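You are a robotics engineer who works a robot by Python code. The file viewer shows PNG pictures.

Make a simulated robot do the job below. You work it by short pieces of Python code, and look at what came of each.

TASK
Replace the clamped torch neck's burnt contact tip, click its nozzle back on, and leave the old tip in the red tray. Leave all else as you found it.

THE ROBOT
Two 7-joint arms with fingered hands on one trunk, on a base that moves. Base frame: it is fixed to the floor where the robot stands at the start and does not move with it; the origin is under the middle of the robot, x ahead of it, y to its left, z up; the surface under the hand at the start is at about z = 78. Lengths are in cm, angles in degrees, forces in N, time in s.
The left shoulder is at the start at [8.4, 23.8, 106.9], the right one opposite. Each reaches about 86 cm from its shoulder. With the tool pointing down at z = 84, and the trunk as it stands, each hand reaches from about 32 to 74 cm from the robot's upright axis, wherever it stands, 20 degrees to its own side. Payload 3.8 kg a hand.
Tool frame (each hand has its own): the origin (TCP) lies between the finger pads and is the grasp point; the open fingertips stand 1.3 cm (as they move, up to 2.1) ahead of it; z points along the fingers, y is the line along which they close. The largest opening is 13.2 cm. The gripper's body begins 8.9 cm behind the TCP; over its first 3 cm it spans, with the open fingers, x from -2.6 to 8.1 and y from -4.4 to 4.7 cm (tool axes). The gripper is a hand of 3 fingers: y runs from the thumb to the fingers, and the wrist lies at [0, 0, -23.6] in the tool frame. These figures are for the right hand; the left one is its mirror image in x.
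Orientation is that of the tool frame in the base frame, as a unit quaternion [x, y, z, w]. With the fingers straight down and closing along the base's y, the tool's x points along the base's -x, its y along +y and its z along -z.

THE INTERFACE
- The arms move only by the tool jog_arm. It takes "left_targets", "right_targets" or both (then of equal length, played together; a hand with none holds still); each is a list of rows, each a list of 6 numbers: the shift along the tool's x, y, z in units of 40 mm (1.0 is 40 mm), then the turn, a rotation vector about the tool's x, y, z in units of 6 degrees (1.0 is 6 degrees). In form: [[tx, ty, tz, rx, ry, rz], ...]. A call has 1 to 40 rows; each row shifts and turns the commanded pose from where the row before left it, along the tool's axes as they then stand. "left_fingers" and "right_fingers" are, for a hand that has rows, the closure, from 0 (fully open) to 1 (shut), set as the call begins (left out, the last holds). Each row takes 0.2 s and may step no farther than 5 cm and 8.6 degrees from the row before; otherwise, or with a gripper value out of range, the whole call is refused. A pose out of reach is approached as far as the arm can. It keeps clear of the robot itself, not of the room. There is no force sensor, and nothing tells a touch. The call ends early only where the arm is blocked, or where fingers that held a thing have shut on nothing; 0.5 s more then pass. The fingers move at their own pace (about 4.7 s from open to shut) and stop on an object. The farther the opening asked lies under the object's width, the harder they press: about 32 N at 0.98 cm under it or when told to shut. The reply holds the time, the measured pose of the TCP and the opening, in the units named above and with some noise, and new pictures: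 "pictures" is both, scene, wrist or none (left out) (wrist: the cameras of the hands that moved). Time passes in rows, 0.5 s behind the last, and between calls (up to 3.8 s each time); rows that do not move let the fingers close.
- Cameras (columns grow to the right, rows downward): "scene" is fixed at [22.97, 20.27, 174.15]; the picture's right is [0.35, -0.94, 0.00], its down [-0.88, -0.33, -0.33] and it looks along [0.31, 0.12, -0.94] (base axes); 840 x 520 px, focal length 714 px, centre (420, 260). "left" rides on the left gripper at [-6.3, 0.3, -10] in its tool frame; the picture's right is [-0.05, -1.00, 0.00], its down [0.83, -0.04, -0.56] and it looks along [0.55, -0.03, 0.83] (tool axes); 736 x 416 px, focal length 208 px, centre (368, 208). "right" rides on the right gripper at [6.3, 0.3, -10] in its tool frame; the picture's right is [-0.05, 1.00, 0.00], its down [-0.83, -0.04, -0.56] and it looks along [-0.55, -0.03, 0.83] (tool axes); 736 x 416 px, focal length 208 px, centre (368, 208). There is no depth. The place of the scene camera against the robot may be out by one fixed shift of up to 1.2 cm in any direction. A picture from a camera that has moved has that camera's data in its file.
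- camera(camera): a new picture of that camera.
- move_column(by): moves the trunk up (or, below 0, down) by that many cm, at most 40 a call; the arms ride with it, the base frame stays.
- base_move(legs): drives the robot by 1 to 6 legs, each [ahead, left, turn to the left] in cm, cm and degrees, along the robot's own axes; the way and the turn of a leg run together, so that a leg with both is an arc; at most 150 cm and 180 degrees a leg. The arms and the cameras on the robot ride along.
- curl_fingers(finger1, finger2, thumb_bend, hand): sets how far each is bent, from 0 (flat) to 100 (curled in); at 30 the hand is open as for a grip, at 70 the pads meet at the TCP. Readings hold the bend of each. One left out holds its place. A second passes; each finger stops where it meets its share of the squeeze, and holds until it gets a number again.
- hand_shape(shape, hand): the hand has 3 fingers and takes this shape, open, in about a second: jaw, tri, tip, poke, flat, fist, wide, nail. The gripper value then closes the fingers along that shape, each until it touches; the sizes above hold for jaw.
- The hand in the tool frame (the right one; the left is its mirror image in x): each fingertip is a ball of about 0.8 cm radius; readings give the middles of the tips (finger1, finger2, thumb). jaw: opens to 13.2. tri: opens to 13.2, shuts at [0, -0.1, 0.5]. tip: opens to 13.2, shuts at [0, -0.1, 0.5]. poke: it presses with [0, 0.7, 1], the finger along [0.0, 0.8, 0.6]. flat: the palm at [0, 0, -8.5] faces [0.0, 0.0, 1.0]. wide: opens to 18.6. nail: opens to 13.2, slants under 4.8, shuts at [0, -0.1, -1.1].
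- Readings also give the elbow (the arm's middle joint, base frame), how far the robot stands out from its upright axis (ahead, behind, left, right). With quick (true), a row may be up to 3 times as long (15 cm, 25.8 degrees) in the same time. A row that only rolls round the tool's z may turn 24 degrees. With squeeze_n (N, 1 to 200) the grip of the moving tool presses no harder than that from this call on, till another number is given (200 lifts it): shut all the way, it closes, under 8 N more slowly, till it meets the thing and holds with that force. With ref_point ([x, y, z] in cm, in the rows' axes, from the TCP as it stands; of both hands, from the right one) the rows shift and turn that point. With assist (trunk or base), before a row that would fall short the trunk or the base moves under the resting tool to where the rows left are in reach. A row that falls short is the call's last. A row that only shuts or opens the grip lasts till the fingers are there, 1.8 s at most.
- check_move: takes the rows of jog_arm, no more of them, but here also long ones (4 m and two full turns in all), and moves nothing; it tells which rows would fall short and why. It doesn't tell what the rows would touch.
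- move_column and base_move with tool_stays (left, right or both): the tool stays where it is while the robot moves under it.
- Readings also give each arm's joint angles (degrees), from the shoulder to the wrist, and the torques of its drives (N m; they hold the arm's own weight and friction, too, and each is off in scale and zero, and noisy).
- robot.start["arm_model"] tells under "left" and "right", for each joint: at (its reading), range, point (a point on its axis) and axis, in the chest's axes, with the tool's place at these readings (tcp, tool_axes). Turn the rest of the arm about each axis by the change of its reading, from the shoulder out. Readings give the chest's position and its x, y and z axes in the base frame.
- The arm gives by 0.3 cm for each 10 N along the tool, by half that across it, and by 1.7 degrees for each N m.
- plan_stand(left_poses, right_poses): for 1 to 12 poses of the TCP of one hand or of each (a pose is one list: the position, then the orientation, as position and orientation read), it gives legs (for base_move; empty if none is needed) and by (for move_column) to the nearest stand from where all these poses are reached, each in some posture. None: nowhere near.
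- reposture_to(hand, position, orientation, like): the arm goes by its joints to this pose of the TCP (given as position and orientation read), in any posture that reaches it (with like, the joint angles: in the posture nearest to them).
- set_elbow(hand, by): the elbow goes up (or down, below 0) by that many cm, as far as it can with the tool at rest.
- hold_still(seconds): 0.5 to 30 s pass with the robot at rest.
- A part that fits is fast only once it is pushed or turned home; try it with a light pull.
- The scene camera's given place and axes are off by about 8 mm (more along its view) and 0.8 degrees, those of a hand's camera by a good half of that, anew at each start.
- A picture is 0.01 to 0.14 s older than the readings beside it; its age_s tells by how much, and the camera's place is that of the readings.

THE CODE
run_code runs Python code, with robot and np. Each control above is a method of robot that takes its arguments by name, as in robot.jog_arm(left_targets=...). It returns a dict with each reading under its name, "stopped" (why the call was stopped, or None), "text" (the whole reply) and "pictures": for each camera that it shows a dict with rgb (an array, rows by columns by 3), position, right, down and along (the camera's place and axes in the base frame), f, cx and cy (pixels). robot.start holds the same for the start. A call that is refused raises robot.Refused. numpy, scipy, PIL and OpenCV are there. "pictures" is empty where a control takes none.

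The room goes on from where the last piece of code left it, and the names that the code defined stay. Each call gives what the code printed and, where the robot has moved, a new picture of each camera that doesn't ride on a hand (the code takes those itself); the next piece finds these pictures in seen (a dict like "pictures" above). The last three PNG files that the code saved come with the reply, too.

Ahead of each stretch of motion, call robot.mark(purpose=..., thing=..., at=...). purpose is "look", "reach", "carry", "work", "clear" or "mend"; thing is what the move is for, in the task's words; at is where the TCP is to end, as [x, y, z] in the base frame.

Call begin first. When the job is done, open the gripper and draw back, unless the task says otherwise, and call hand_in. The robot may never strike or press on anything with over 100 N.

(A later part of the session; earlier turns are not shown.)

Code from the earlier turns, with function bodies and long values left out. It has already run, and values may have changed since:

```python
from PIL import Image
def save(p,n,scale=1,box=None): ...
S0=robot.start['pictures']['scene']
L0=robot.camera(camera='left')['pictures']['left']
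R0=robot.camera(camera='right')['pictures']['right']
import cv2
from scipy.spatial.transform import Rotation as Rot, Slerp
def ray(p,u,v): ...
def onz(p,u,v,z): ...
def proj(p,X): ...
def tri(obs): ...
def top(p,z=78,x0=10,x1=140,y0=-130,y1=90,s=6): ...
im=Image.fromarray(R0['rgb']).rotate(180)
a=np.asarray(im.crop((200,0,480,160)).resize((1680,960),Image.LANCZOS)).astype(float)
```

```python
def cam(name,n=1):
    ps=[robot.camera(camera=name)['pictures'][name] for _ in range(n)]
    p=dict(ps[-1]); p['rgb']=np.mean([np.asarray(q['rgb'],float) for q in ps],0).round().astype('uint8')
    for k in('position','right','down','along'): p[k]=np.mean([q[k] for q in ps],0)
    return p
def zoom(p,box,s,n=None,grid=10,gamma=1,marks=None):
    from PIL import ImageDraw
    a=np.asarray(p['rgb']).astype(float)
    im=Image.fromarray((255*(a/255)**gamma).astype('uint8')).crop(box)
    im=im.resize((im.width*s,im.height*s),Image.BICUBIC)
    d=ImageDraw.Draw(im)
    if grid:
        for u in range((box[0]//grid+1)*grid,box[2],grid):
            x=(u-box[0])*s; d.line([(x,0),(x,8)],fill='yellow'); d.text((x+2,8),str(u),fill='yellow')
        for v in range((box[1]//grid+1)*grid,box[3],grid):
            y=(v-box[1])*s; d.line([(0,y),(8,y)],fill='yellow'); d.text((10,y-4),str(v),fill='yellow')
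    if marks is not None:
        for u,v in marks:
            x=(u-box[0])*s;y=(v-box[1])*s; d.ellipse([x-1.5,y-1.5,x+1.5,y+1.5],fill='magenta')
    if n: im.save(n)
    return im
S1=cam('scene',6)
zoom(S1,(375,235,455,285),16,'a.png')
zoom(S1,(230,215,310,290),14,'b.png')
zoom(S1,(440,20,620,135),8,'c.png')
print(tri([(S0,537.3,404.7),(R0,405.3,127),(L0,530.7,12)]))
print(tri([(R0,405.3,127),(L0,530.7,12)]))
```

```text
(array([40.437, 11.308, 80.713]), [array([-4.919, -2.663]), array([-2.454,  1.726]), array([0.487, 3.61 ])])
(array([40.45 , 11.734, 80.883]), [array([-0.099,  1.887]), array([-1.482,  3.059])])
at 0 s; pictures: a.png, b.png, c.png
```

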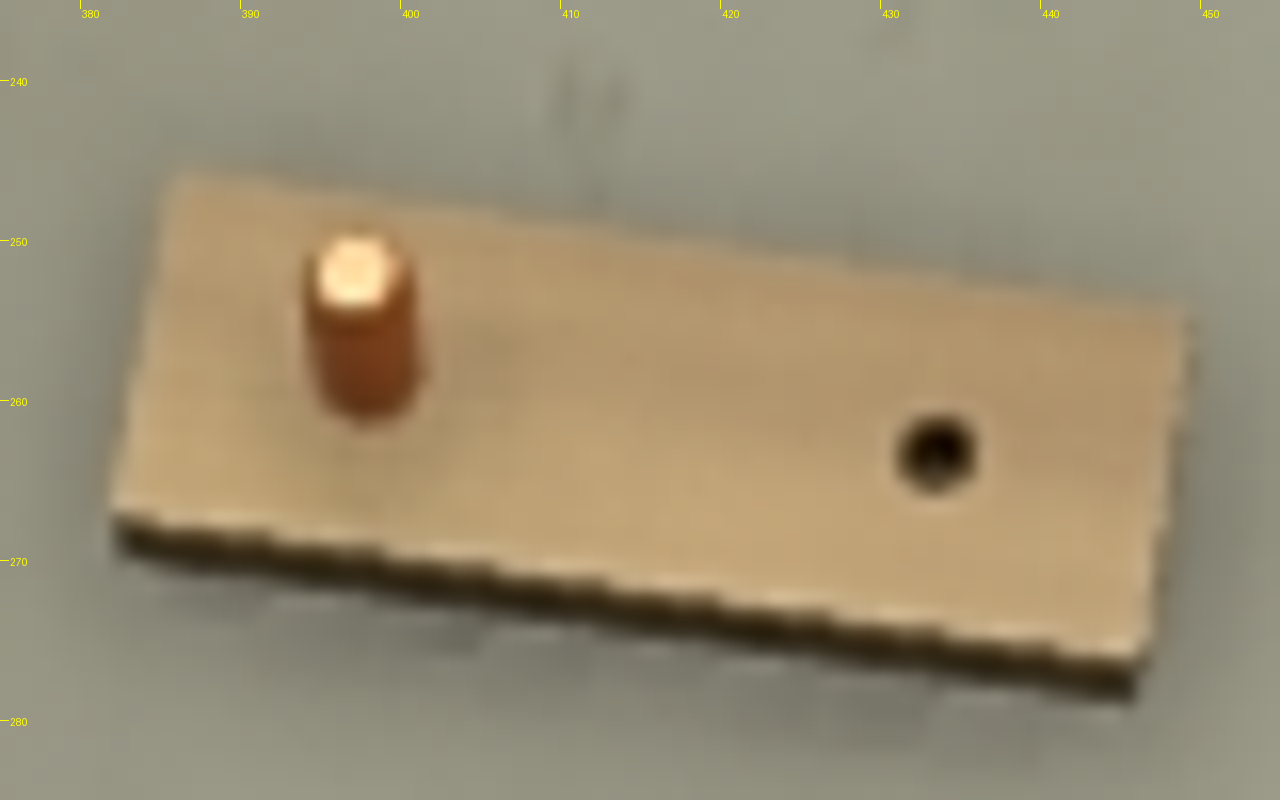

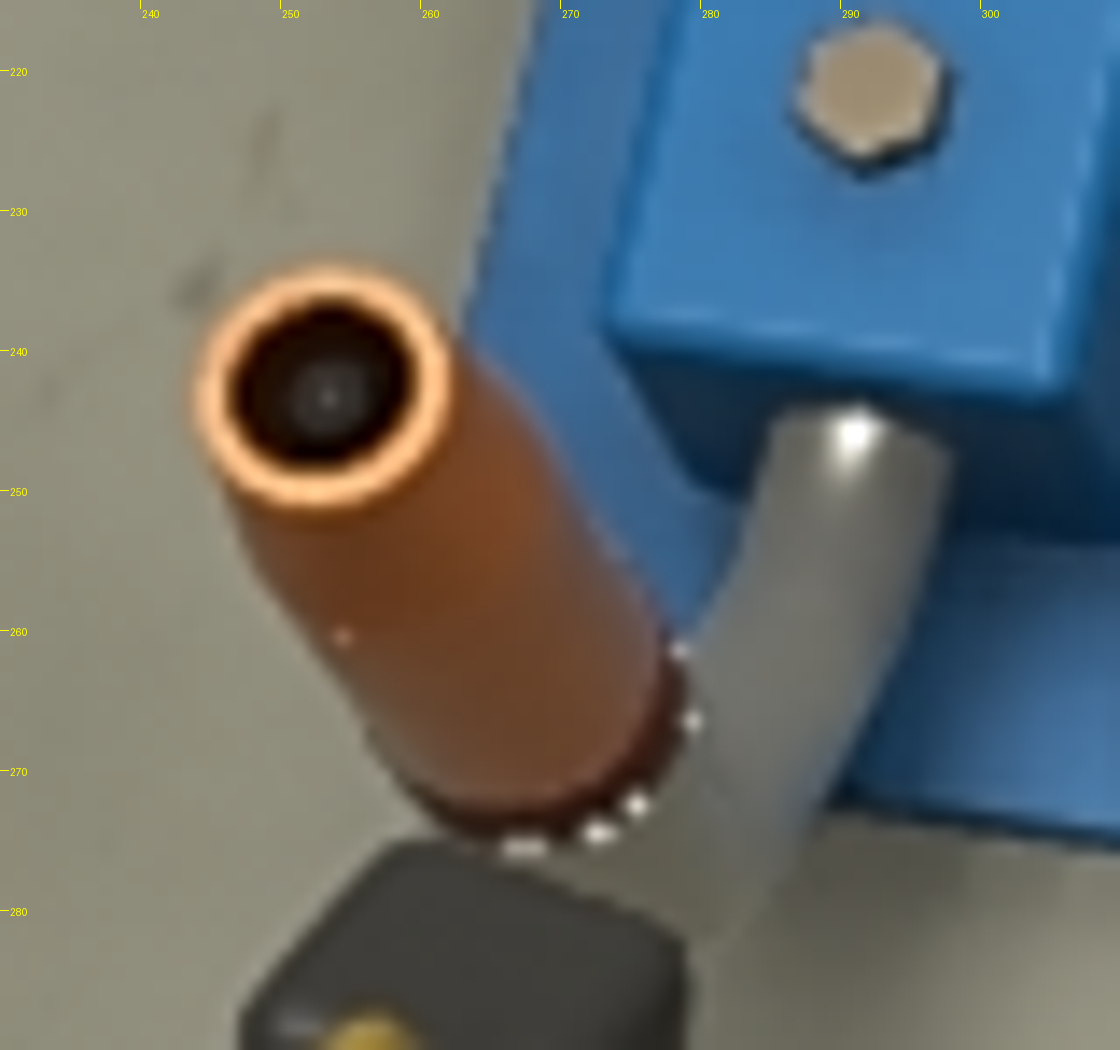

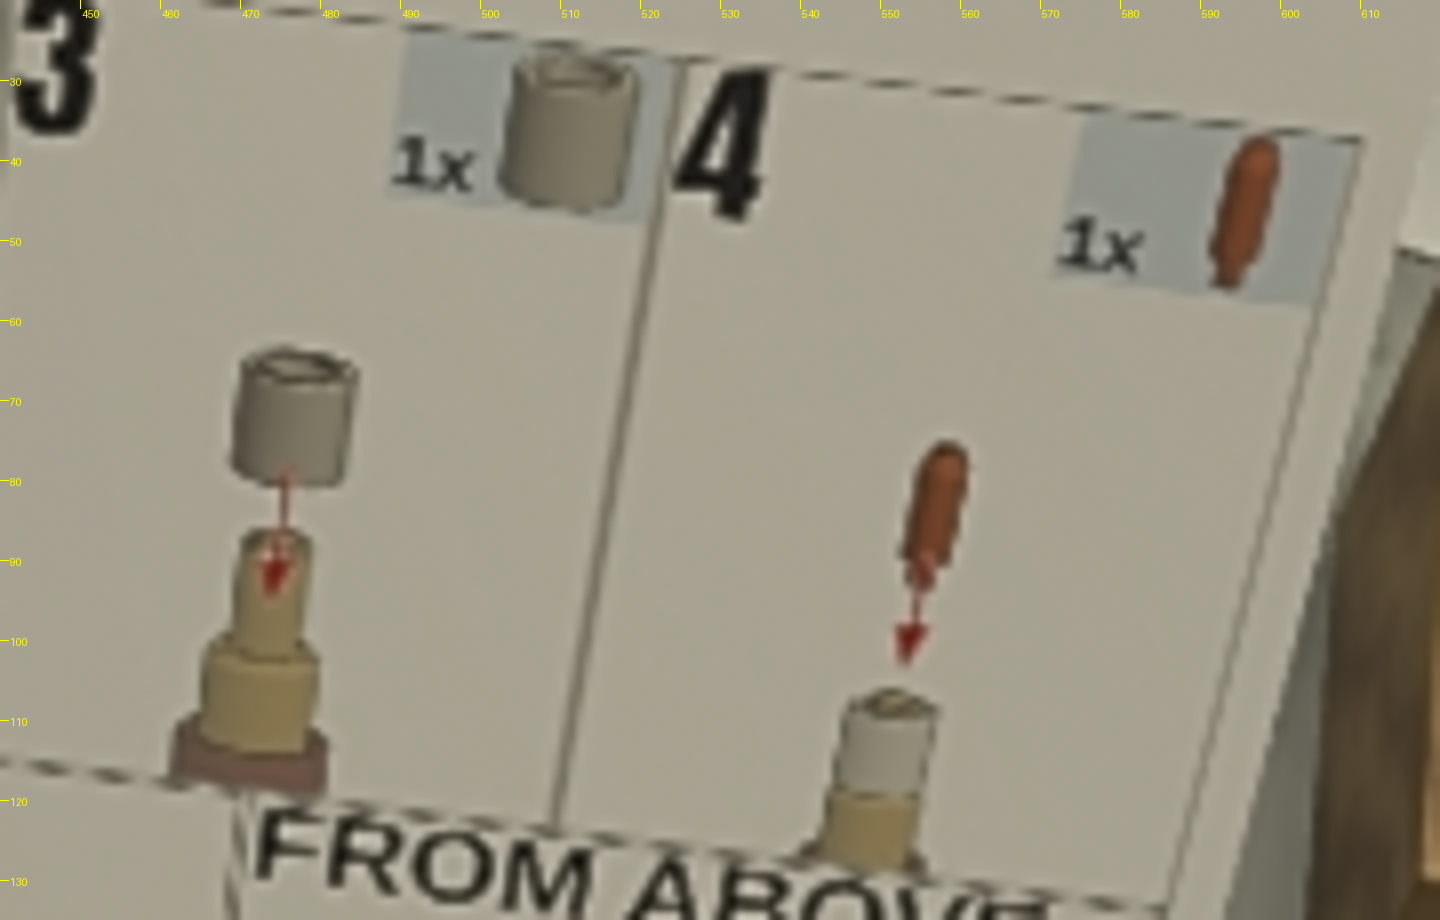

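```python
from scipy.optimize import least_squares
AM=robot.start['arm_model']; last=robot.start
def pose(r,h): return np.array(r[h+'_position'],float),Rot.from_quat(r[h+'_orientation'])
cmd={h:pose(last,h) for h in('left','right')}
def sync(*hs):
    for h in hs or('left','right'): cmd[h]=pose(last,h)
def fk(h,q,r=None,all=False):
    r=r or last;m=AM[h];R=np.eye(3);t=np.zeros(3);pts=[]
    for i in range(7):
        a=np.array(m['axis'][i]);a/=np.linalg.norm(a);p=np.array(m['point'][i])
        pts.append(R@p+t)
        Ri=Rot.from_rotvec(a*np.radians(q[i]-m['at'][i])).as_matrix()
        t=R@(p-Ri@p)+t;R=R@Ri
    C=np.array(r['chest axes']).T;c=np.array(r['chest position'])
    P=C@(R@np.array(m['tcp'])+t)+c;O=Rot.from_matrix(C@R@np.array(m['tool_axes']).T)
    return (P,O,[C@p+c for p in pts]) if all else (P,O)
def ik(h,P,O,q0=None,r=None):
    r=r or last;q0=np.array(r[h+'_joint angles'] if q0 is None else q0,float);rg=np.array(AM[h]['range'])
    def f(q):
        p,o=fk(h,q,r);return np.r_[p-P,np.degrees((o*O.inv()).as_rotvec())*.5,(q-q0)*.002]
    s=least_squares(f,np.clip(q0,rg[:,0]+.1,rg[:,1]-.1),bounds=(rg[:,0],rg[:,1]))
    return s.x,np.linalg.norm(s.fun[:6])
def down(yaw): return Rot.from_euler('z',yaw,degrees=True)*Rot.from_quat([0,1,0,0])
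def frame(z,x):
    z=np.array(z,float);z/=np.linalg.norm(z);x=np.array(x,float);x-=z*(x@z);x/=np.linalg.norm(x)
    return Rot.from_matrix(np.c_[x,np.cross(z,x),z])
def path(start,wps,step=3.5,ang=8,n=None):
    out=[];p0,o0=start
    for k,(p,o) in enumerate(wps):
        p=np.array(p,float);o=o0 if o is None else o;rv=(o0.inv()*o).as_rotvec()
        m=n[k] if n else max(1,int(np.ceil(max(np.linalg.norm(p-p0)/step,np.degrees(np.linalg.norm(rv))/ang)-1e-6)))
        for i in range(1,m+1): out.append((p0+(p-p0)*i/m,o0*Rot.from_rotvec(rv*i/m)))
        p0,o0=p,o
    return out
def rows(start,ps):
    p0,o0=start;out=[]
    for p,o in ps:
        out.append([round(float(x),6) for x in np.r_[o0.inv().apply(p-p0)/4,np.degrees((o0.inv()*o).as_rotvec())/6]]);p0,o0=p,o
    return out
def show(r=None,hs=('left','right')):
    r=r or last
    print('t',r['time'],'stopped',r['stopped'],'chest',r['chest position'],'base',r['robot x, y, heading'])
    for h in hs:
        p,o=pose(r,h)
        print(h,p,'err',p-cmd[h][0],'rot err',np.degrees((o*cmd[h][1].inv()).as_rotvec()),'gap',r[h+'_finger_gap'],'bend',r[h+'_bend'])
        print('   tips',r[h+'_fingertips'],'\n   q',r[h+'_joint angles'],'tau',r[h+'_joint torques'],'elbow',r[h+'_elbow'])
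def play(left=None,right=None,lf=None,rf=None,quiet=False,**kw):
    global last
    a={};P={'left':left,'right':right};n=max(len(v) for v in P.values() if v)
    for h,v in P.items():
        if v: P[h]=v=list(v)+[v[-1]]*(n-len(v)); a[h+'_targets']=rows(cmd[h],v)
    if lf is not None:a['left_fingers']=float(lf)
    if rf is not None:a['right_fingers']=float(rf)
    last=robot.jog_arm(**a,**kw)
    for h,v in P.items():
        if v: cmd[h]=v[-1]
    if not quiet or last['stopped']: show(last,[h for h in P if P[h]])
    if last['stopped']: print(last['text'][:500])
    return last
def go(h,wps,f=None,step=3.5,ang=8,n=None,**kw):
    return play(**{h:path(cmd[h],wps,step,ang,n),h[0]+'f':f},**kw)
def chk(h,wps,**kw):
    print(robot.check_move(**{h+'_targets':rows(cmd[h],path(cmd[h],wps,**kw))})['text'])
for h in cmd: print(fk(h,last[h+'_joint angles'])[0])
for P in([42.5,47.3,99],[42.5,47.3,110],[52.9,34.9,81]):
    for yaw in(0,-90): print(P,yaw,ik('left',np.array(P),down(yaw)))
for az in(50,65,80):
    d=[np.cos(np.radians(az)),np.sin(np.radians(az)),0]
    for up in (1,-1): print(az,up,ik('right',np.array([42.5,47.3,97]),frame(d,[0,0,up])))
chk('left',[([32,50,118],down(-90))])
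```

```text
[ 25.945  35.367 113.492]
[ 36.817   4.805 112.414]
[42.5, 47.3, 99] 0 (array([ 65.257, 111.133, -26.295,  99.529, -69.705,  97.982, -71.694]), np.float64(0.0007860088095614032))
[42.5, 47.3, 99] -90 (array([  40.198,  105.587,    3.956,   97.842,  -73.755,  103.629,
       -159.945]), np.float64(0.005708914709357736))
[42.5, 47.3, 110] 0 (array([ 27.698, 136.103,   0.476,  82.499, -46.056,  95.36 , -87.165]), np.float64(0.0020001986742156416))
[42.5, 47.3, 110] -90 (array([ 156.538,  104.383, -102.052,   89.099,  -71.596,  115.   ,
       -162.591]), np.float64(0.013951133663933935))
[52.9, 34.9, 81] 0 (array([ 78.002,  77.58 , -47.802,  95.782, -94.357,  90.553, -53.953]), np.float64(0.0010436349185648172))
[52.9, 34.9, 81] -90 (array([  78.717,   77.934,  -48.944,   95.81 ,  -93.916,   89.99 ,
       -143.913]), np.float64(0.0015279015923032758))
50 1 (array([ 97.392, -22.868, -63.898,  58.28 , -28.748, -45.646, 169.923]), np.float64(0.006186597234017607))
50 -1 (array([ 135.358,  -19.161, -103.433,   58.575,    2.605,  -54.03 ,
         34.719]), np.float64(0.0025934201216044925))
65 1 (array([ 83.633, -23.   , -46.63 ,  62.292, -10.885, -23.269, 128.592]), np.float64(0.010146718549794301))
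65 -1 (array([119.291,  -9.621, -89.309,  63.242, -20.222, -35.797,  25.646]), np.float64(0.004112657152999289))
80 1 (array([ 84.003, -23.   , -34.928,  56.876,  55.457, -21.055,  57.186]), np.float64(0.00438800455475019))
80 -1 (array([ 98.568, -11.123, -60.701,  57.626,  26.936,  -6.573, -60.242]), np.float64(0.0029104337342016656))
left hand would fall short: row 12 (row 12: joint 6, 7 at its end (1 is at the shoulder); short by 0.7 cm and 4.0 degrees; another posture of the arm reaches the last pose; with assist the robot looks for a place from which the rows are in reach)
left fingertips at the last pose, as now bent (base frame): [[39.4, 48.9, 117.6], [39.4, 51.3, 117.6], [24.5, 50.1, 117.7]]
at 0 s; pictures: scene
```

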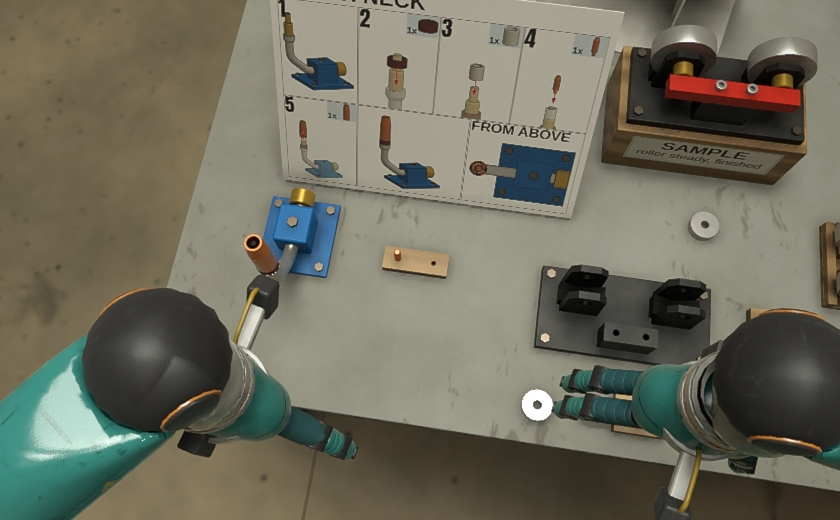

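```python
for u,v in[(70,330),(220,470),(120,490),(550,555),(815,520),(0,10),(355,445),(365,610),(0,655),(1435,28),(1225,405)]: print('L',onz(L0,u/2,v/2,0))
for u,v in[(1385,595),(1468,585),(1470,220),(1320,470),(90,0),(345,315)]: print('R',onz(R0,u/2,v/2,0))
print('left table corner',onz(L0,26,380,78))
for u,v in[(945,122),(945,142),(378,307)]: print('foot',onz(R0,u/2,v/2,3))
print('feet',onz(L0,412,120,0),onz(L0,450,122,0))
```

```text
L [-28.117 242.193   0.   ]
L [-85.454 231.896   0.   ]
L [-98.581 279.225   0.   ]
L [-130.657  113.072    0.   ]
L [-101.343   -4.733    0.   ]
L [ 47.454 196.158   0.   ]
L [-70.105 173.506   0.   ]
L [-180.193  217.495    0.   ]
L [-237.887  449.216    0.   ]
L [  60.442 -116.389    0.   ]
L [ -36.286 -138.907    0.   ]
R [235.913 317.231   0.   ]
R [229.483 350.863   0.   ]
R [ 59.191 201.579   0.   ]
R [149.211 225.592   0.   ]
R [  -1.027 -130.459    0.   ]
R [  68.972 -116.107    0.   ]
left table corner [-129.262  228.467   78.   ]
foot [29.939 54.262  3.   ]
foot [33.909 55.148  3.   ]
foot [  66.179 -102.061    3.   ]
feet [10.26  10.289  0.   ] [ 10.305 -11.095   0.   ]
at 0 s; pictures: none, as the robot has not moved
```

```python
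def stand(x,y,hd):
    r=dict(robot.start);Rz=Rot.from_euler('z',hd,degrees=True)
    r['chest position']=Rz.apply(robot.start['chest position'])+[x,y,0];r['chest axes']=Rz.apply(robot.start['chest axes']);return r
def dirv(az,el=0): 
    a,e=np.radians([az,el]);return np.array([np.cos(a)*np.cos(e),np.sin(a)*np.cos(e),np.sin(e)])
def sideL(az,el=0): return frame(dirv(az,el),-dirv(az,el+90))
def sideR(az,el=0): return frame(dirv(az,el),dirv(az,el+90))
def track(h,wps,r=None,q=None):
    r=r or last;q=np.array(r[h+'_joint angles'] if q is None else q,float);st=fk(h,q,r)
    for w in wps:
        worst=0
        for p,o in path(st,[w],5,12):
            q,e=ik(h,p,o,q,r);worst=max(worst,e)
        st=(p,o);print('  ',h,p,q.round(0),'worst %.2f'%worst,'elbow',fk(h,q,r,True)[2][3].round(0))
    return q
for s in[(0,30,0),(-2,30,12),(0,20,12)]:
    r=stand(*s);print(s)
    for az in(-20,-45):
        track('left',[([42.5,47.3,97],sideL(az)),([42.5,47.3,106],sideL(az)),([33,56,92],sideL(az))],r)
    track('right',[([42.5,47.3,99],down(0)),([52.9,34.9,81],down(0))],r)
```

```text
(0, 30, 0)
   left [42.5 47.3 97. ] [ -66.  134.   48.  144.  -53.  -82. -140.] worst 10.97 elbow [ 25.  79. 113.]
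   left [ 42.5  47.3 106. ] [ -66.  113.   75.  144.  -37.  -46. -143.] worst 8.19 elbow [ 15.  84. 116.]
   left [33. 56. 92.] [ -66.  131.    8.  144.  -86. -100. -132.] worst 8.40 elbow [ 22.  81. 112.]
   left [42.5 47.3 97. ] [ 157.  139. -147.  144.  -25.    9. -172.] worst 5.57 elbow [  2.  85. 106.]
   left [ 42.5  47.3 106. ] [ 166.  135. -147.  144.  -17.    5. -172.] worst 3.67 elbow [  5.  85. 106.]
   left [33. 56. 92.] [ 146.  147. -146.  144.  -32.   17. -172.] worst 8.98 elbow [ -4.  83. 105.]
   right [42.5 47.3 99. ] [ 132.   12.  -64.   68.   98. -102.   -3.] worst 0.00 elbow [ 38.  19. 116.]
   right [52.9 34.9 81. ] [111.  27. -74.  76.  86. -89. -18.] worst 0.00 elbow [ 41.   7. 106.]
(-2, 30, 12)
   left [42.5 47.3 97. ] [ -66.  135.   96.  144. -164.   56.    3.] worst 9.89 elbow [ 13.  82. 115.]
   left [ 42.5  47.3 106. ] [ -66.  131.  104.  144. -164.   53.    3.] worst 7.62 elbow [ 11.  83. 116.]
   left [33. 56. 92.] [  -5.   48.    0.  144. -159.    6.  -71.] worst 10.37 elbow [-16.  77.  87.]
   left [42.5 47.3 97. ] [ -66.  130.   67.  130.  -78.  -36. -110.] worst 3.28 elbow [ 11.  84. 114.]
   left [ 42.5  47.3 106. ] [ -55.  122.   73.  134.  -66.  -22. -109.] worst 0.00 elbow [  7.  84. 117.]
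   left [33. 56. 92.] [ -66.  115.   46.  132. -110.  -46.  -94.] worst 0.00 elbow [  2.  86. 114.]
   right [42.5 47.3 99. ] [ 126.   27.  -63.   80.   98. -104.    4.] worst 0.00 elbow [ 42.  18. 115.]
   right [52.9 34.9 81. ] [104.  44. -70.  87.  85. -90. -12.] worst 0.00 elbow [ 44.   6. 105.]
(0, 20, 12)
   left [42.5 47.3 97. ] [ -22.  147.    6.  144.  -53.  -79. -113.] worst 5.95 elbow [ 16.  67. 124.]
   left [ 42.5  47.3 106. ] [ 10. 147. -10. 144. -54. -62. -99.] worst 2.55 elbow [  9.  65. 131.]
   left [33. 56. 92.] [ -30.  141.  -19.  140.  -81.  -93. -109.] worst 2.63 elbow [ 14.  70. 121.]
   left [42.5 47.3 97. ] [ 161.  131. -147.  138.  -19.   15. -172.] worst 6.95 elbow [ -6.  75. 108.]
   left [ 42.5  47.3 106. ] [ 170.  128. -147.  136.  -11.   15. -172.] worst 4.57 elbow [ -4.  76. 109.]
   left [33. 56. 92.] [ 160.  147. -147.  126.  -28.   41. -172.] worst 6.13 elbow [-12.  72. 102.]
   right [42.5 47.3 99. ] [ 133.    8.  -66.   53.   97. -102.   -3.] worst 0.00 elbow [ 38.  18. 116.]
   right [52.9 34.9 81. ] [111.  28. -74.  72.  87. -88. -10.] worst 0.00 elbow [ 45.   6. 106.]
at 0 s; pictures: none, as the robot has not moved
```

```python
robot.mark(purpose='reach',thing='nozzle of the torch neck',at=[26,65.3,113.4])
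last=robot.base_move(legs=[[0,30,0]]);sync();show()
S2=cam('scene',4);L2=cam('left',3);R2=cam('right',3)
print({k:v for k,v in S2.items() if k!='rgb'})
def up(p,n,s=2): Image.fromarray(p['rgb']).rotate(180).resize((736*s,416*s),Image.LANCZOS).save(n)
up(L2,'L.png');up(R2,'R.png')
```

```text
t 3.3 stopped None chest [4.23, 29.9, 107.28] base [0.04, 29.77, 0.4]
left [ 26.05  65.25 113.46] err [0. 0. 0.] rot err [0. 0. 0.] gap 13.15 bend [30.0, 30.0, 30.0]
   tips [[-1.17, 7.43, 0.57], [1.23, 7.37, 0.48], [0.03, -7.54, 0.41]] 
   q [77.8, 137.7, -13.7, 118.7, -36.1, 106.6, -57.6] tau [0.45, 5.61, 3.65, -4.31, -0.04, -0.05, -0.04] elbow [1.8, 78.75, 126.14]
right [ 36.86  34.65 112.29] err [0. 0. 0.] rot err [0. 0. 0.] gap 13.18 bend [30.0, 30.0, 30.0]
   tips [[1.23, 7.36, 0.54], [-1.29, 7.34, 0.51], [-0.07, -7.48, 0.32]] 
   q [137.2, 31.9, -52.0, 89.6, 114.3, -115.2, 8.6] tau [12.55, 4.3, 6.2, -1.65, 0.17, -0.01, -0.15] elbow [38.16, 8.3, 122.43]
{'position': array([ 22.97,  20.27, 174.15]), 'right': array([ 0.354, -0.935,  0.   ]), 'down': array([-0.883, -0.334, -0.33 ]), 'along': array([ 0.309,  0.117, -0.944]), 'f': 714.3, 'cx': 420.0, 'cy': 260.0, 'age_s': 0.119}
at 3 s; pictures: scene, L.png, R.png
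```

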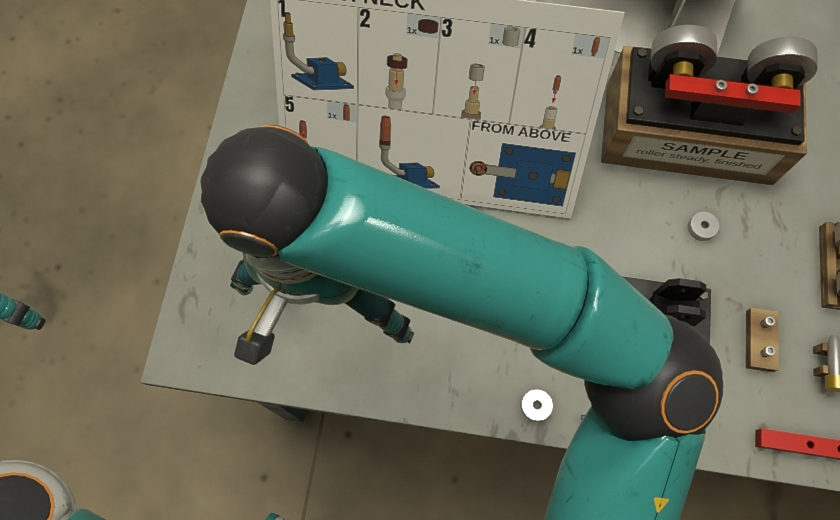

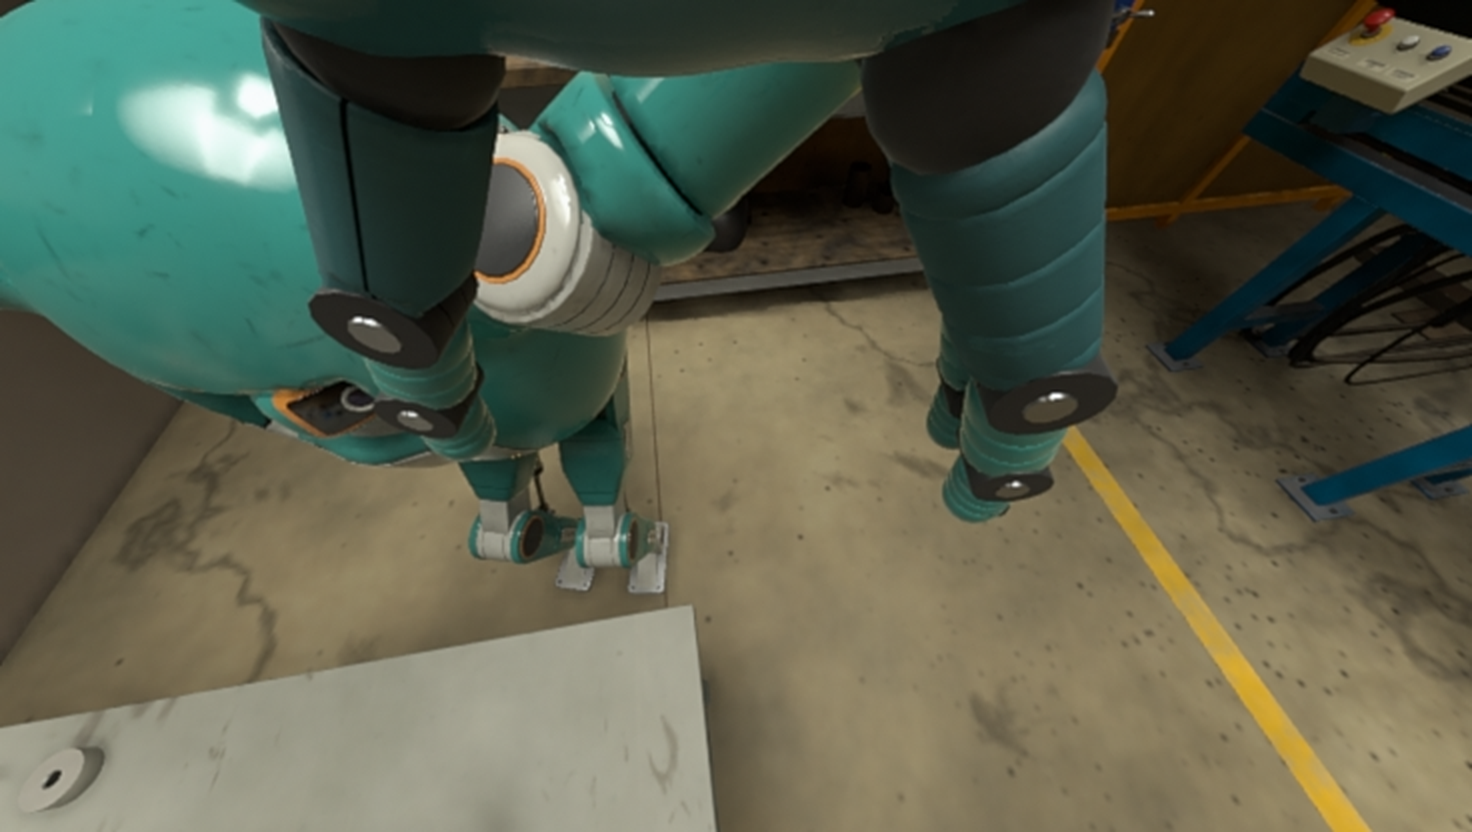

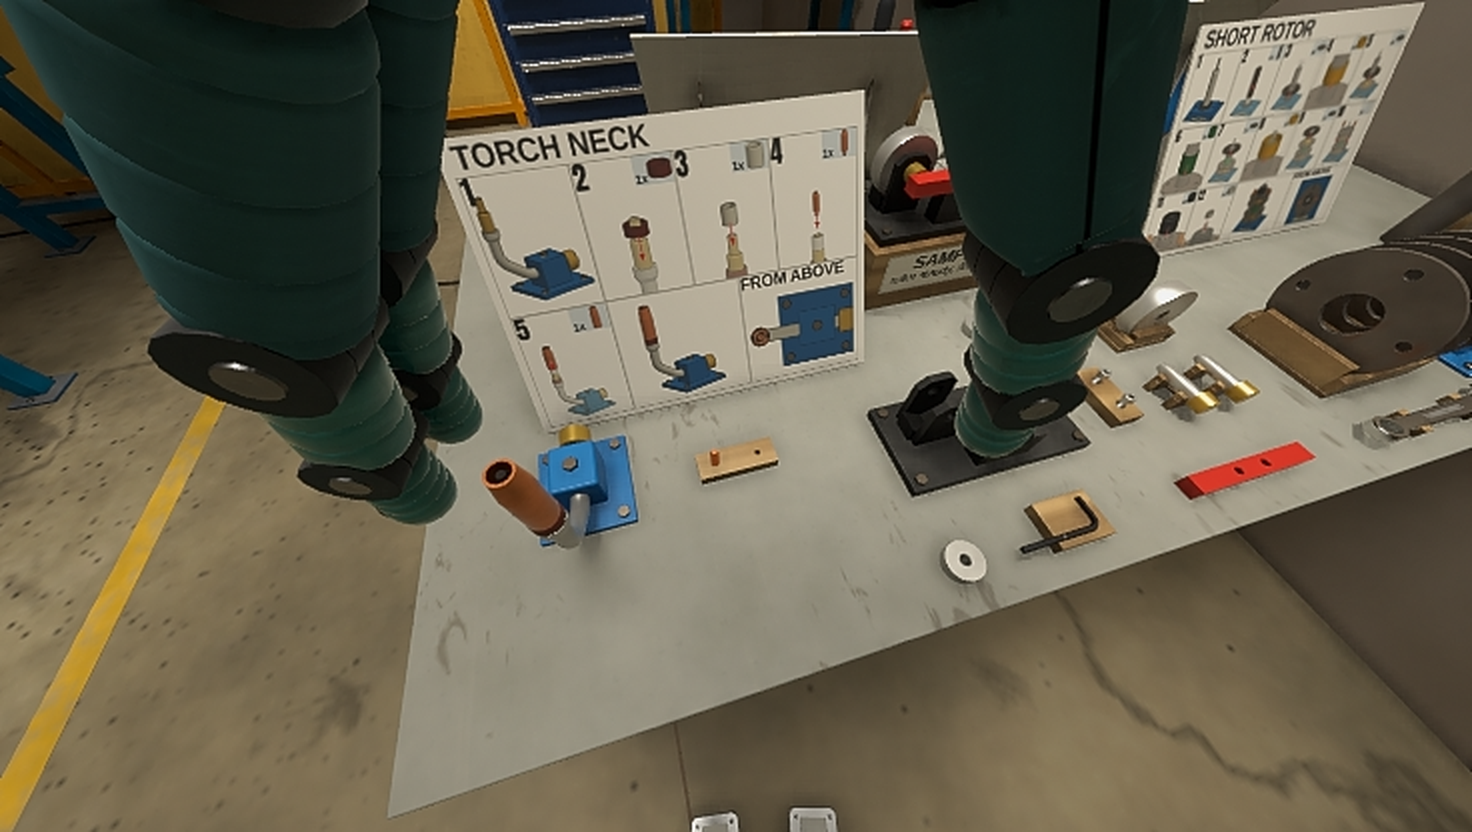

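```python
print(tri([(S1,253,242.4),(R2,486.5,179.5)]))
def sheet(items,n,half=12,s=12,cols=5,gamma=1):
    from PIL import ImageDraw
    W=2*half*s;rowsn=(len(items)+cols-1)//cols
    out=Image.new('RGB',(cols*(W+4),rowsn*(W+4)))
    for i,(name,p,(u,v)) in enumerate(items):
        b=(int(u)-half,int(v)-half,int(u)+half,int(v)+half)
        im=zoom(p,b,s,grid=5,marks=[(u,v)],gamma=gamma);ImageDraw.Draw(im).text((40,W-14),'%s %.1f %.1f'%(name,u,v),fill='red')
        out.paste(im,((i%cols)*(W+4),(i//cols)*(W+4)))
    out.save(n)
V={'S':S1,'R0':R0,'R2':R2,'L0':L0,'L2':L2}
f2=lambda x,y:(736-x/2,416-y/2)
OBS={'S':dict(noz=(253,242.4),cb=(292.1,221.2),pb1=(318.5,267),pb2=(330.7,210.3),tip=(397.2,251.9),hole=(433.5,263.3),wash=(537.3,404.7),kb1=(545,338),kb2=(551.3,273.5)),
'R0':dict(cb=(604.2,176.5),pb1=(568.5,152.5),hole=(489.3,183.6),wash=(405.3,127),kb1=(412.4,169.6),kb2=(418.5,204)),
'R2':dict(noz=f2(499,473),cb=f2(569.5,463.5),pb1=f2(623,511.5),pb2=f2(614.5,444),tip=f2(714,453),hole=f2(757.5,452.5),wash=f2(965,560),kb1=f2(921,479.5),kb2=f2(884,414)),
'L0':dict(wash=(530.7,12)),'L2':dict(wash=f2(52,778))}
sheet([(k+' '+n,V[k],uv) for k in OBS for n,uv in OBS[k].items()],'a.png',half=10,s=12,cols=7)
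```

```text
(array([ 41.995,  47.611, 100.877]), [array([-5.062,  1.638]), array([-4.786,  3.013])])
at 3 s; pictures: a.png
```

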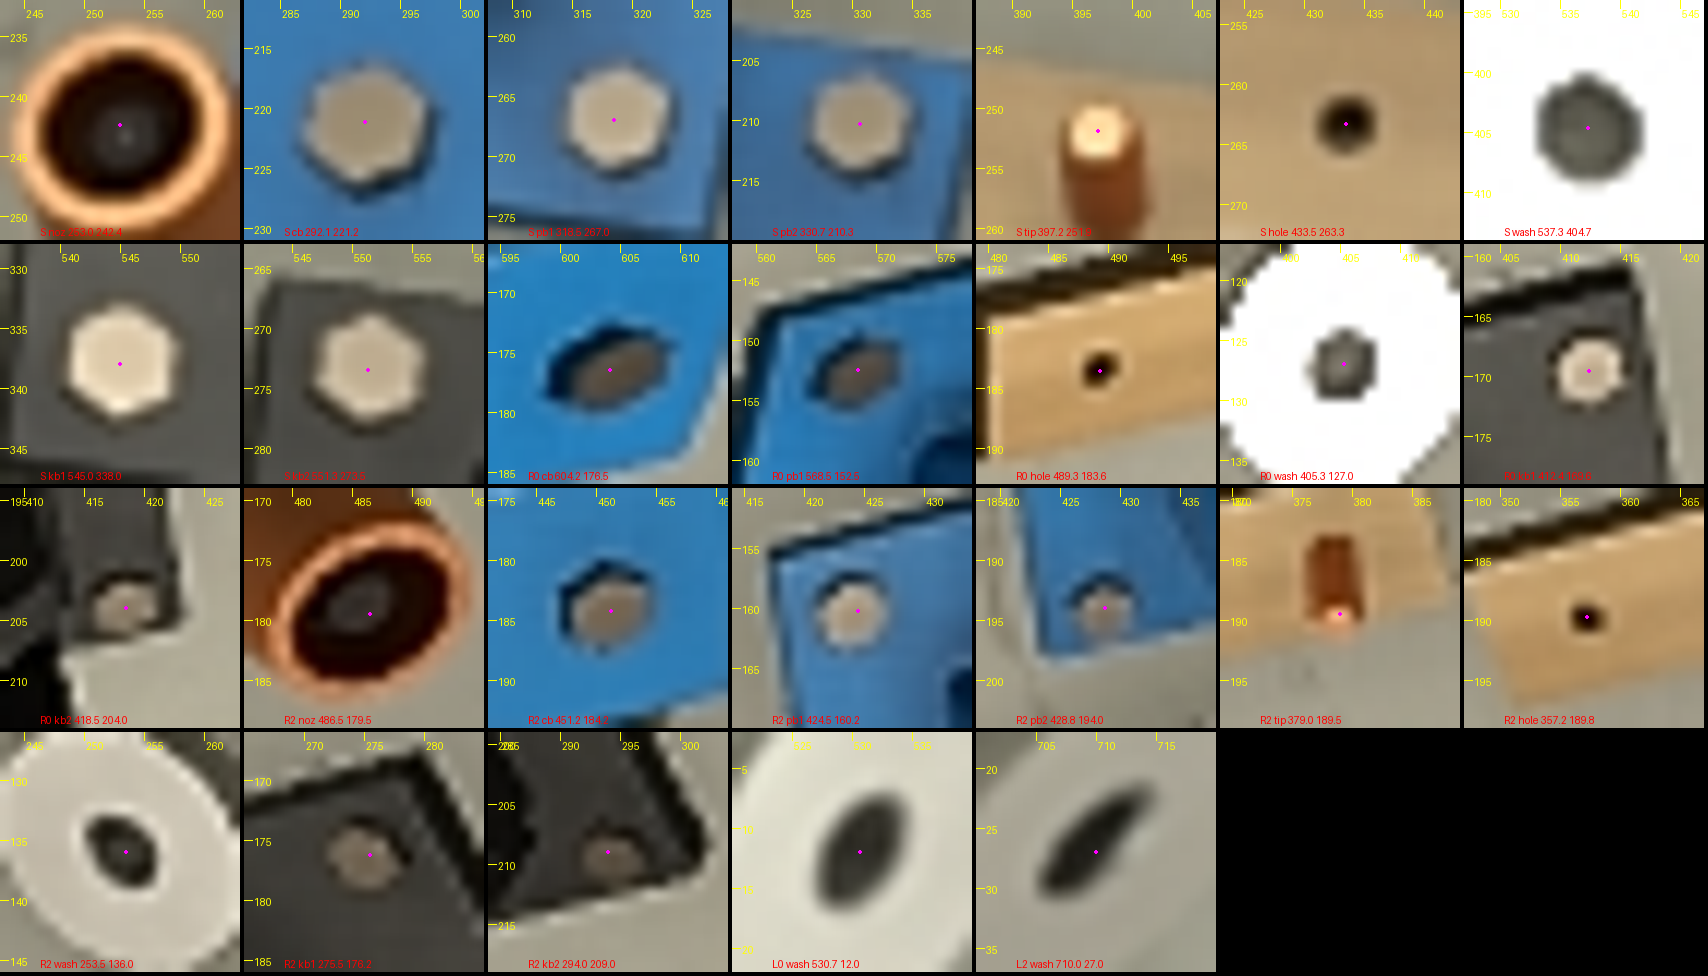

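```python
OBS['R2'].update(noz=(486.4,179.1),pb1=(424.1,160.5),tip=(379,189.8),wash=(253.1,135.9),kb1=(274.9,176.5),kb2=(294,209.5),pb2=(428.9,194.3),cb=(451.4,184.4))
OBS['R0'].update(pb1=(568.8,152.8),wash=(405.3,127.2),cb=(604.4,176.6));OBS['L2']['wash']=(710,26.2)
def adj(p,c):
    B=np.c_[p['right'],p['down'],p['along']];U,_,Vt=np.linalg.svd(B);B=U@Vt
    q=dict(p);q['position']=p['position']+B@c[:3];B=B@Rot.from_rotvec(np.radians(c[3:6])).as_matrix()
    q['right'],q['down'],q['along']=B.T
    if len(c)>6:q['f']=p['f']*(1+c[6]/100)
    return q
CAL={k:np.zeros(7) for k in'SRL'};PT={};DV={}
def bundle(extra=None,verbose=True):
    names=sorted({n for k in OBS for n in OBS[k] if sum(n in OBS[j] for j in OBS)>1});vs=[k for k in OBS]
    X0=[tri([(V[k],*OBS[k][n]) for k in OBS if n in OBS[k]])[0] for n in names]
    def un(x):
        return {k:x[7*i:7*i+7] for i,k in enumerate('SRL')},dict(zip(vs,x[21:21+6*len(vs)].reshape(-1,6))),dict(zip(names,x[21+6*len(vs):].reshape(-1,3)))
    def f(x,rep=False):
        C,D,P=un(x);r=[]
        for k in vs:
            q=adj(adj(V[k],C[k[0]]),D[k]);ns=[n for n in OBS[k] if n in P]
            e=proj(q,np.array([P[n] for n in ns]))-np.array([OBS[k][n] for n in ns]);r+=list(e.ravel()/.3)
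            if rep: print(k,'rms %.2f'%np.sqrt((e**2).mean()),'worst',ns[np.abs(e).max(1).argmax()],'%.2f'%np.abs(e).max(),D[k])
            r+=list(D[k]/[.05,.05,.05,.1,.1,.1])
        r+=list(C['S']/[.8,.8,1.2,.6,.6,.6,.3])+list(C['R']/[.3,.3,.4,.35,.35,.35,.3])+list(C['L']/[.3,.3,.4,.35,.35,.35,.3])
        if extra:r+=list(extra(P,C))
        return np.array(r)
    s=least_squares(f,np.r_[np.zeros(21+6*len(vs)),np.ravel(X0)],loss='soft_l1',f_scale=2);f(s.x,verbose)
    C,D,P=un(s.x);sd=un(np.sqrt(np.diag(np.linalg.inv(s.jac.T@s.jac))));CAL.update(C);PT.update(P);DV.update(D)
    for k in C:print(k,C[k],'+-',sd[0][k])
    for n in P:print(n,P[n],'+-',sd[2][n])
bundle()
```

```text
S rms 0.05 worst kb1 0.10 [ 0.    -0.001  0.     0.002 -0.014 -0.013]
R0 rms 0.05 worst cb 0.11 [-0.009  0.    -0.002  0.002 -0.021  0.014]
R2 rms 0.08 worst cb 0.15 [ 0.004  0.002  0.007 -0.02   0.002 -0.015]
L0 rms 0.07 worst wash 0.09 [-0.016  0.008  0.02  -0.06  -0.073 -0.02 ]
L2 rms 0.04 worst wash 0.06 [ 0.01  -0.003 -0.019  0.045  0.106  0.01 ]
S [ 0.104 -0.212  0.059  0.077 -0.573 -0.487 -0.012] +- [0.47  0.601 0.516 0.374 0.319 0.236 0.292]
R [-0.197  0.083  0.293 -0.239 -0.254 -0.015  0.105] +- [0.263 0.264 0.36  0.316 0.249 0.211 0.298]
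L [-0.221  0.19   0.05  -0.177  0.343 -0.119  0.001] +- [0.276 0.29  0.34  0.331 0.287 0.266 0.297]
cb [51.277 50.6   84.312] +- [0.372 0.322 0.507]
hole [54.026 30.972 79.899] +- [0.355 0.308 0.461]
kb1 [49.362 13.235 80.594] +- [0.338 0.305 0.423]
kb2 [58.285 15.237 80.6  ] +- [0.353 0.316 0.449]
noz [42.694 48.577 99.204] +- [0.391 0.392 0.603]
pb1 [47.814 45.834 79.515] +- [0.366 0.316 0.505]
pb2 [56.411 47.799 79.304] +- [0.428 0.353 0.679]
tip [53.049 35.953 82.102] +- [0.369 0.307 0.539]
wash [40.673 11.382 80.175] +- [0.329 0.297 0.399]
at 3 s; pictures: none, as the robot has not moved
```

```python
robot.mark(purpose='reach',thing='nozzle',at=[42.7,48.6,96])
go('right',[([41.5,46,108],down(0)),([42.7,48.6,103],down(0))],f=0.62)
V['R3']=cam('right',6);up(V['R3'],'R.png')
```

```text
t 5.1 stopped None chest [4.18, 29.93, 107.41] base [0.04, 29.8, 0.4]
right [ 42.61  48.65 102.94] err [-0.09  0.05 -0.06] rot err [0. 0. 0.] gap 4.94 bend [56.0, 56.0, 54.0]
   tips [[1.11, 3.09, 0.51], [-1.26, 3.13, 0.42], [0.04, -3.48, 0.41]] 
   q [141.3, 10.6, -70.8, 59.1, 107.7, -100.5, -8.1] tau [13.99, 6.65, 5.7, -1.62, 0.17, 0.01, -0.1] elbow [35.68, 20.59, 120.17]
at 5 s; pictures: scene, R.png
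```

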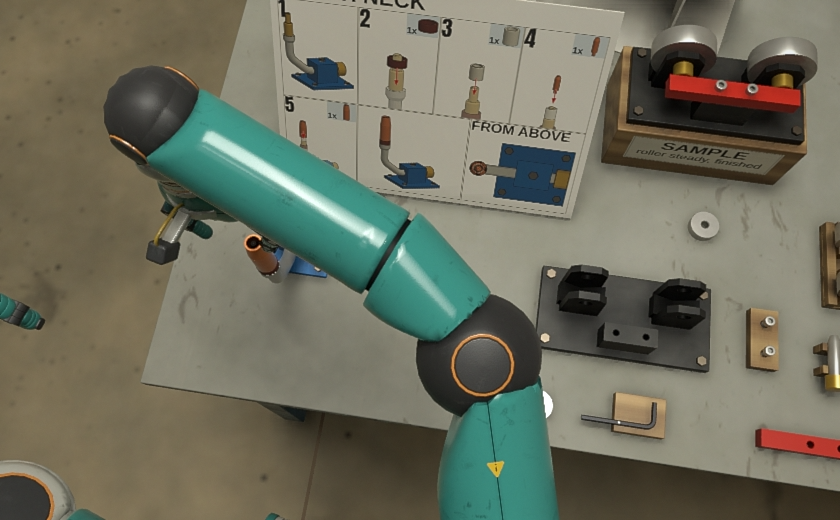

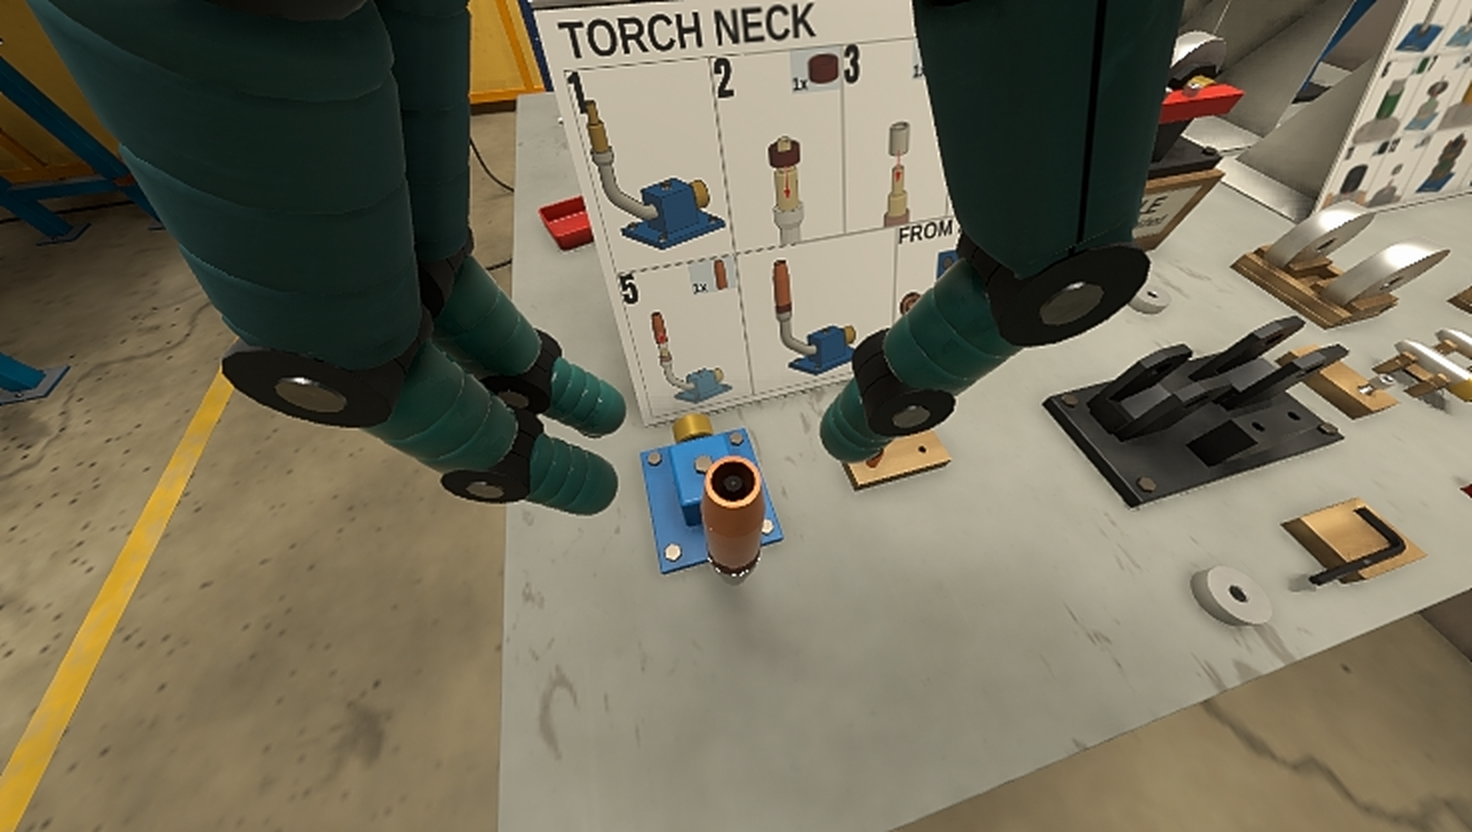

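```python
def A(k): return adj(V[k],CAL[k[0]])
print('tray',onz(A('R3'),*f2(560,248),78))
OBS['R3']={n:tuple(proj(A('R3'),PT[n])) for n in('cb','hole','kb1','kb2','noz','pb1','pb2','wash')}
OBS['R3'].update(pb3=f2(673,552),pb4=f2(655,458))
OBS['S'].update(pb4=(278.7,202.5));OBS['R2'].update(pb4=f2(543.5,456.5))
sheet([(k+' '+n,V[k],uv) for k in OBS for n,uv in OBS[k].items() if k=='R3' or n=='pb4'],'a.png',half=10,s=14,cols=6)
def intool(p,h,r=None):
    return p
TC={'R':dict(position=np.array([6.3,.3,-10]),f=207.9,cx=368.,cy=208.)}
rs=[robot.camera(camera='right') for _ in range(25)]
print(rs[0].keys())
```

```text
tray [89.32  70.186 78.   ]
dict_keys(['stopped', 'text', 'taken', 'pictures'])
at 5 s; pictures: a.png
```

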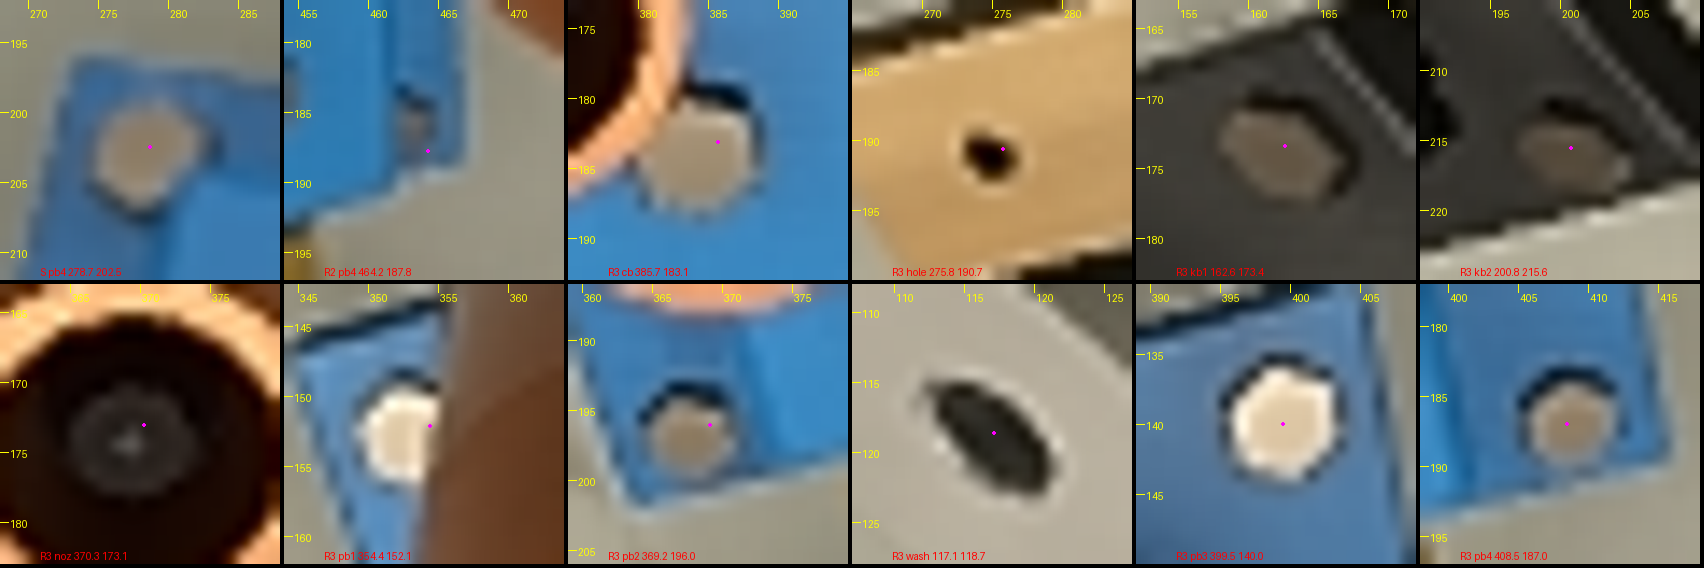

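```python
ps=np.array([r['pictures']['right']['position'] for r in rs]);print(ps.mean(0),ps.std(0));print(np.array([r['pictures']['right']['along'] for r in rs]).std(0)*57.3)
del OBS['R2']['pb4']
OBS['S']['pb4']=(278.4,202.7)
OBS['R3'].update(cb=(384.2,184.2),hole=(274.9,191.3),kb1=(162.3,174),kb2=(200.5,216),noz=(369.4,175.2),pb1=(352.9,152.8),pb2=(367.7,197),wash=(117.2,118.9))
bundle()
def circ(C,r,n=48,axis=(0,0,1)):
    a=np.array(axis,float);a/=np.linalg.norm(a);u=np.cross(a,[1,.123,0.01]);u/=np.linalg.norm(u);v=np.cross(a,u);t=np.linspace(0,2*np.pi,n,endpoint=False)
    return np.array(C)+r*(np.outer(np.cos(t),u)+np.outer(np.sin(t),v))
def tipsw(h,r=None):
    r=r or last;p,o=cmd[h];return p+o.apply(np.array(r[h+'_fingertips']))
def balls(q,h,rad=.8): return np.vstack([proj(q,circ(c,rad,36,c-q['position'])) for c in tipsw(h)])
q=A('R3');N=PT['noz']
zoom(q,(290,110,470,230),9,'a.png',gamma=.7,marks=np.vstack([balls(q,'right'),proj(q,circ(N,1.0)),proj(q,circ(N-[0,0,7.5],1.25))]))
```

```text
[ 36.25  49.02 113.06] [0. 0. 0.]
[0. 0. 0.]
S rms 0.07 worst pb2 0.15 [-0.    -0.001  0.001  0.    -0.01  -0.011]
R0 rms 0.08 worst cb 0.16 [-0.01  -0.003 -0.017  0.025  0.026  0.033]
R2 rms 0.13 worst cb 0.28 [-0.015  0.019  0.049 -0.056 -0.052  0.028]
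L0 rms 0.07 worst wash 0.09 [-0.016  0.007  0.019 -0.057 -0.073 -0.022]
L2 rms 0.04 worst wash 0.06 [ 0.01  -0.002 -0.019  0.044  0.107  0.012]
R3 rms 0.10 worst wash 0.25 [ 0.018 -0.014 -0.024  0.     0.007 -0.054]
S [-0.124 -0.374  0.325  0.017 -0.389 -0.431  0.01 ] +- [0.422 0.406 0.47  0.28  0.272 0.205 0.291]
R [-0.254  0.052  0.249 -0.401 -0.23   0.104  0.193] +- [0.264 0.255 0.351 0.279 0.203 0.161 0.307]
L [-0.224  0.171  0.014 -0.148  0.357 -0.122 -0.005] +- [0.275 0.285 0.337 0.326 0.285 0.263 0.297]
cb [51.277 50.343 84.696] +- [0.322 0.283 0.427]
hole [54.037 30.882 80.169] +- [0.32  0.295 0.391]
kb1 [49.411 13.231 80.72 ] +- [0.321 0.295 0.379]
kb2 [58.311 15.213 80.737] +- [0.326 0.303 0.398]
noz [42.81  48.482 99.263] +- [0.289 0.268 0.381]
pb1 [47.833 45.616 79.914] +- [0.321 0.286 0.419]
pb2 [56.314 47.515 79.876] +- [0.344 0.292 0.462]
pb4 [54.671 54.965 79.868] +- [0.37  0.301 0.562]
tip [53.063 35.839 82.366] +- [0.338 0.293 0.498]
wash [40.738 11.394 80.22 ] +- [0.32  0.289 0.366]
at 5 s; pictures: a.png
```

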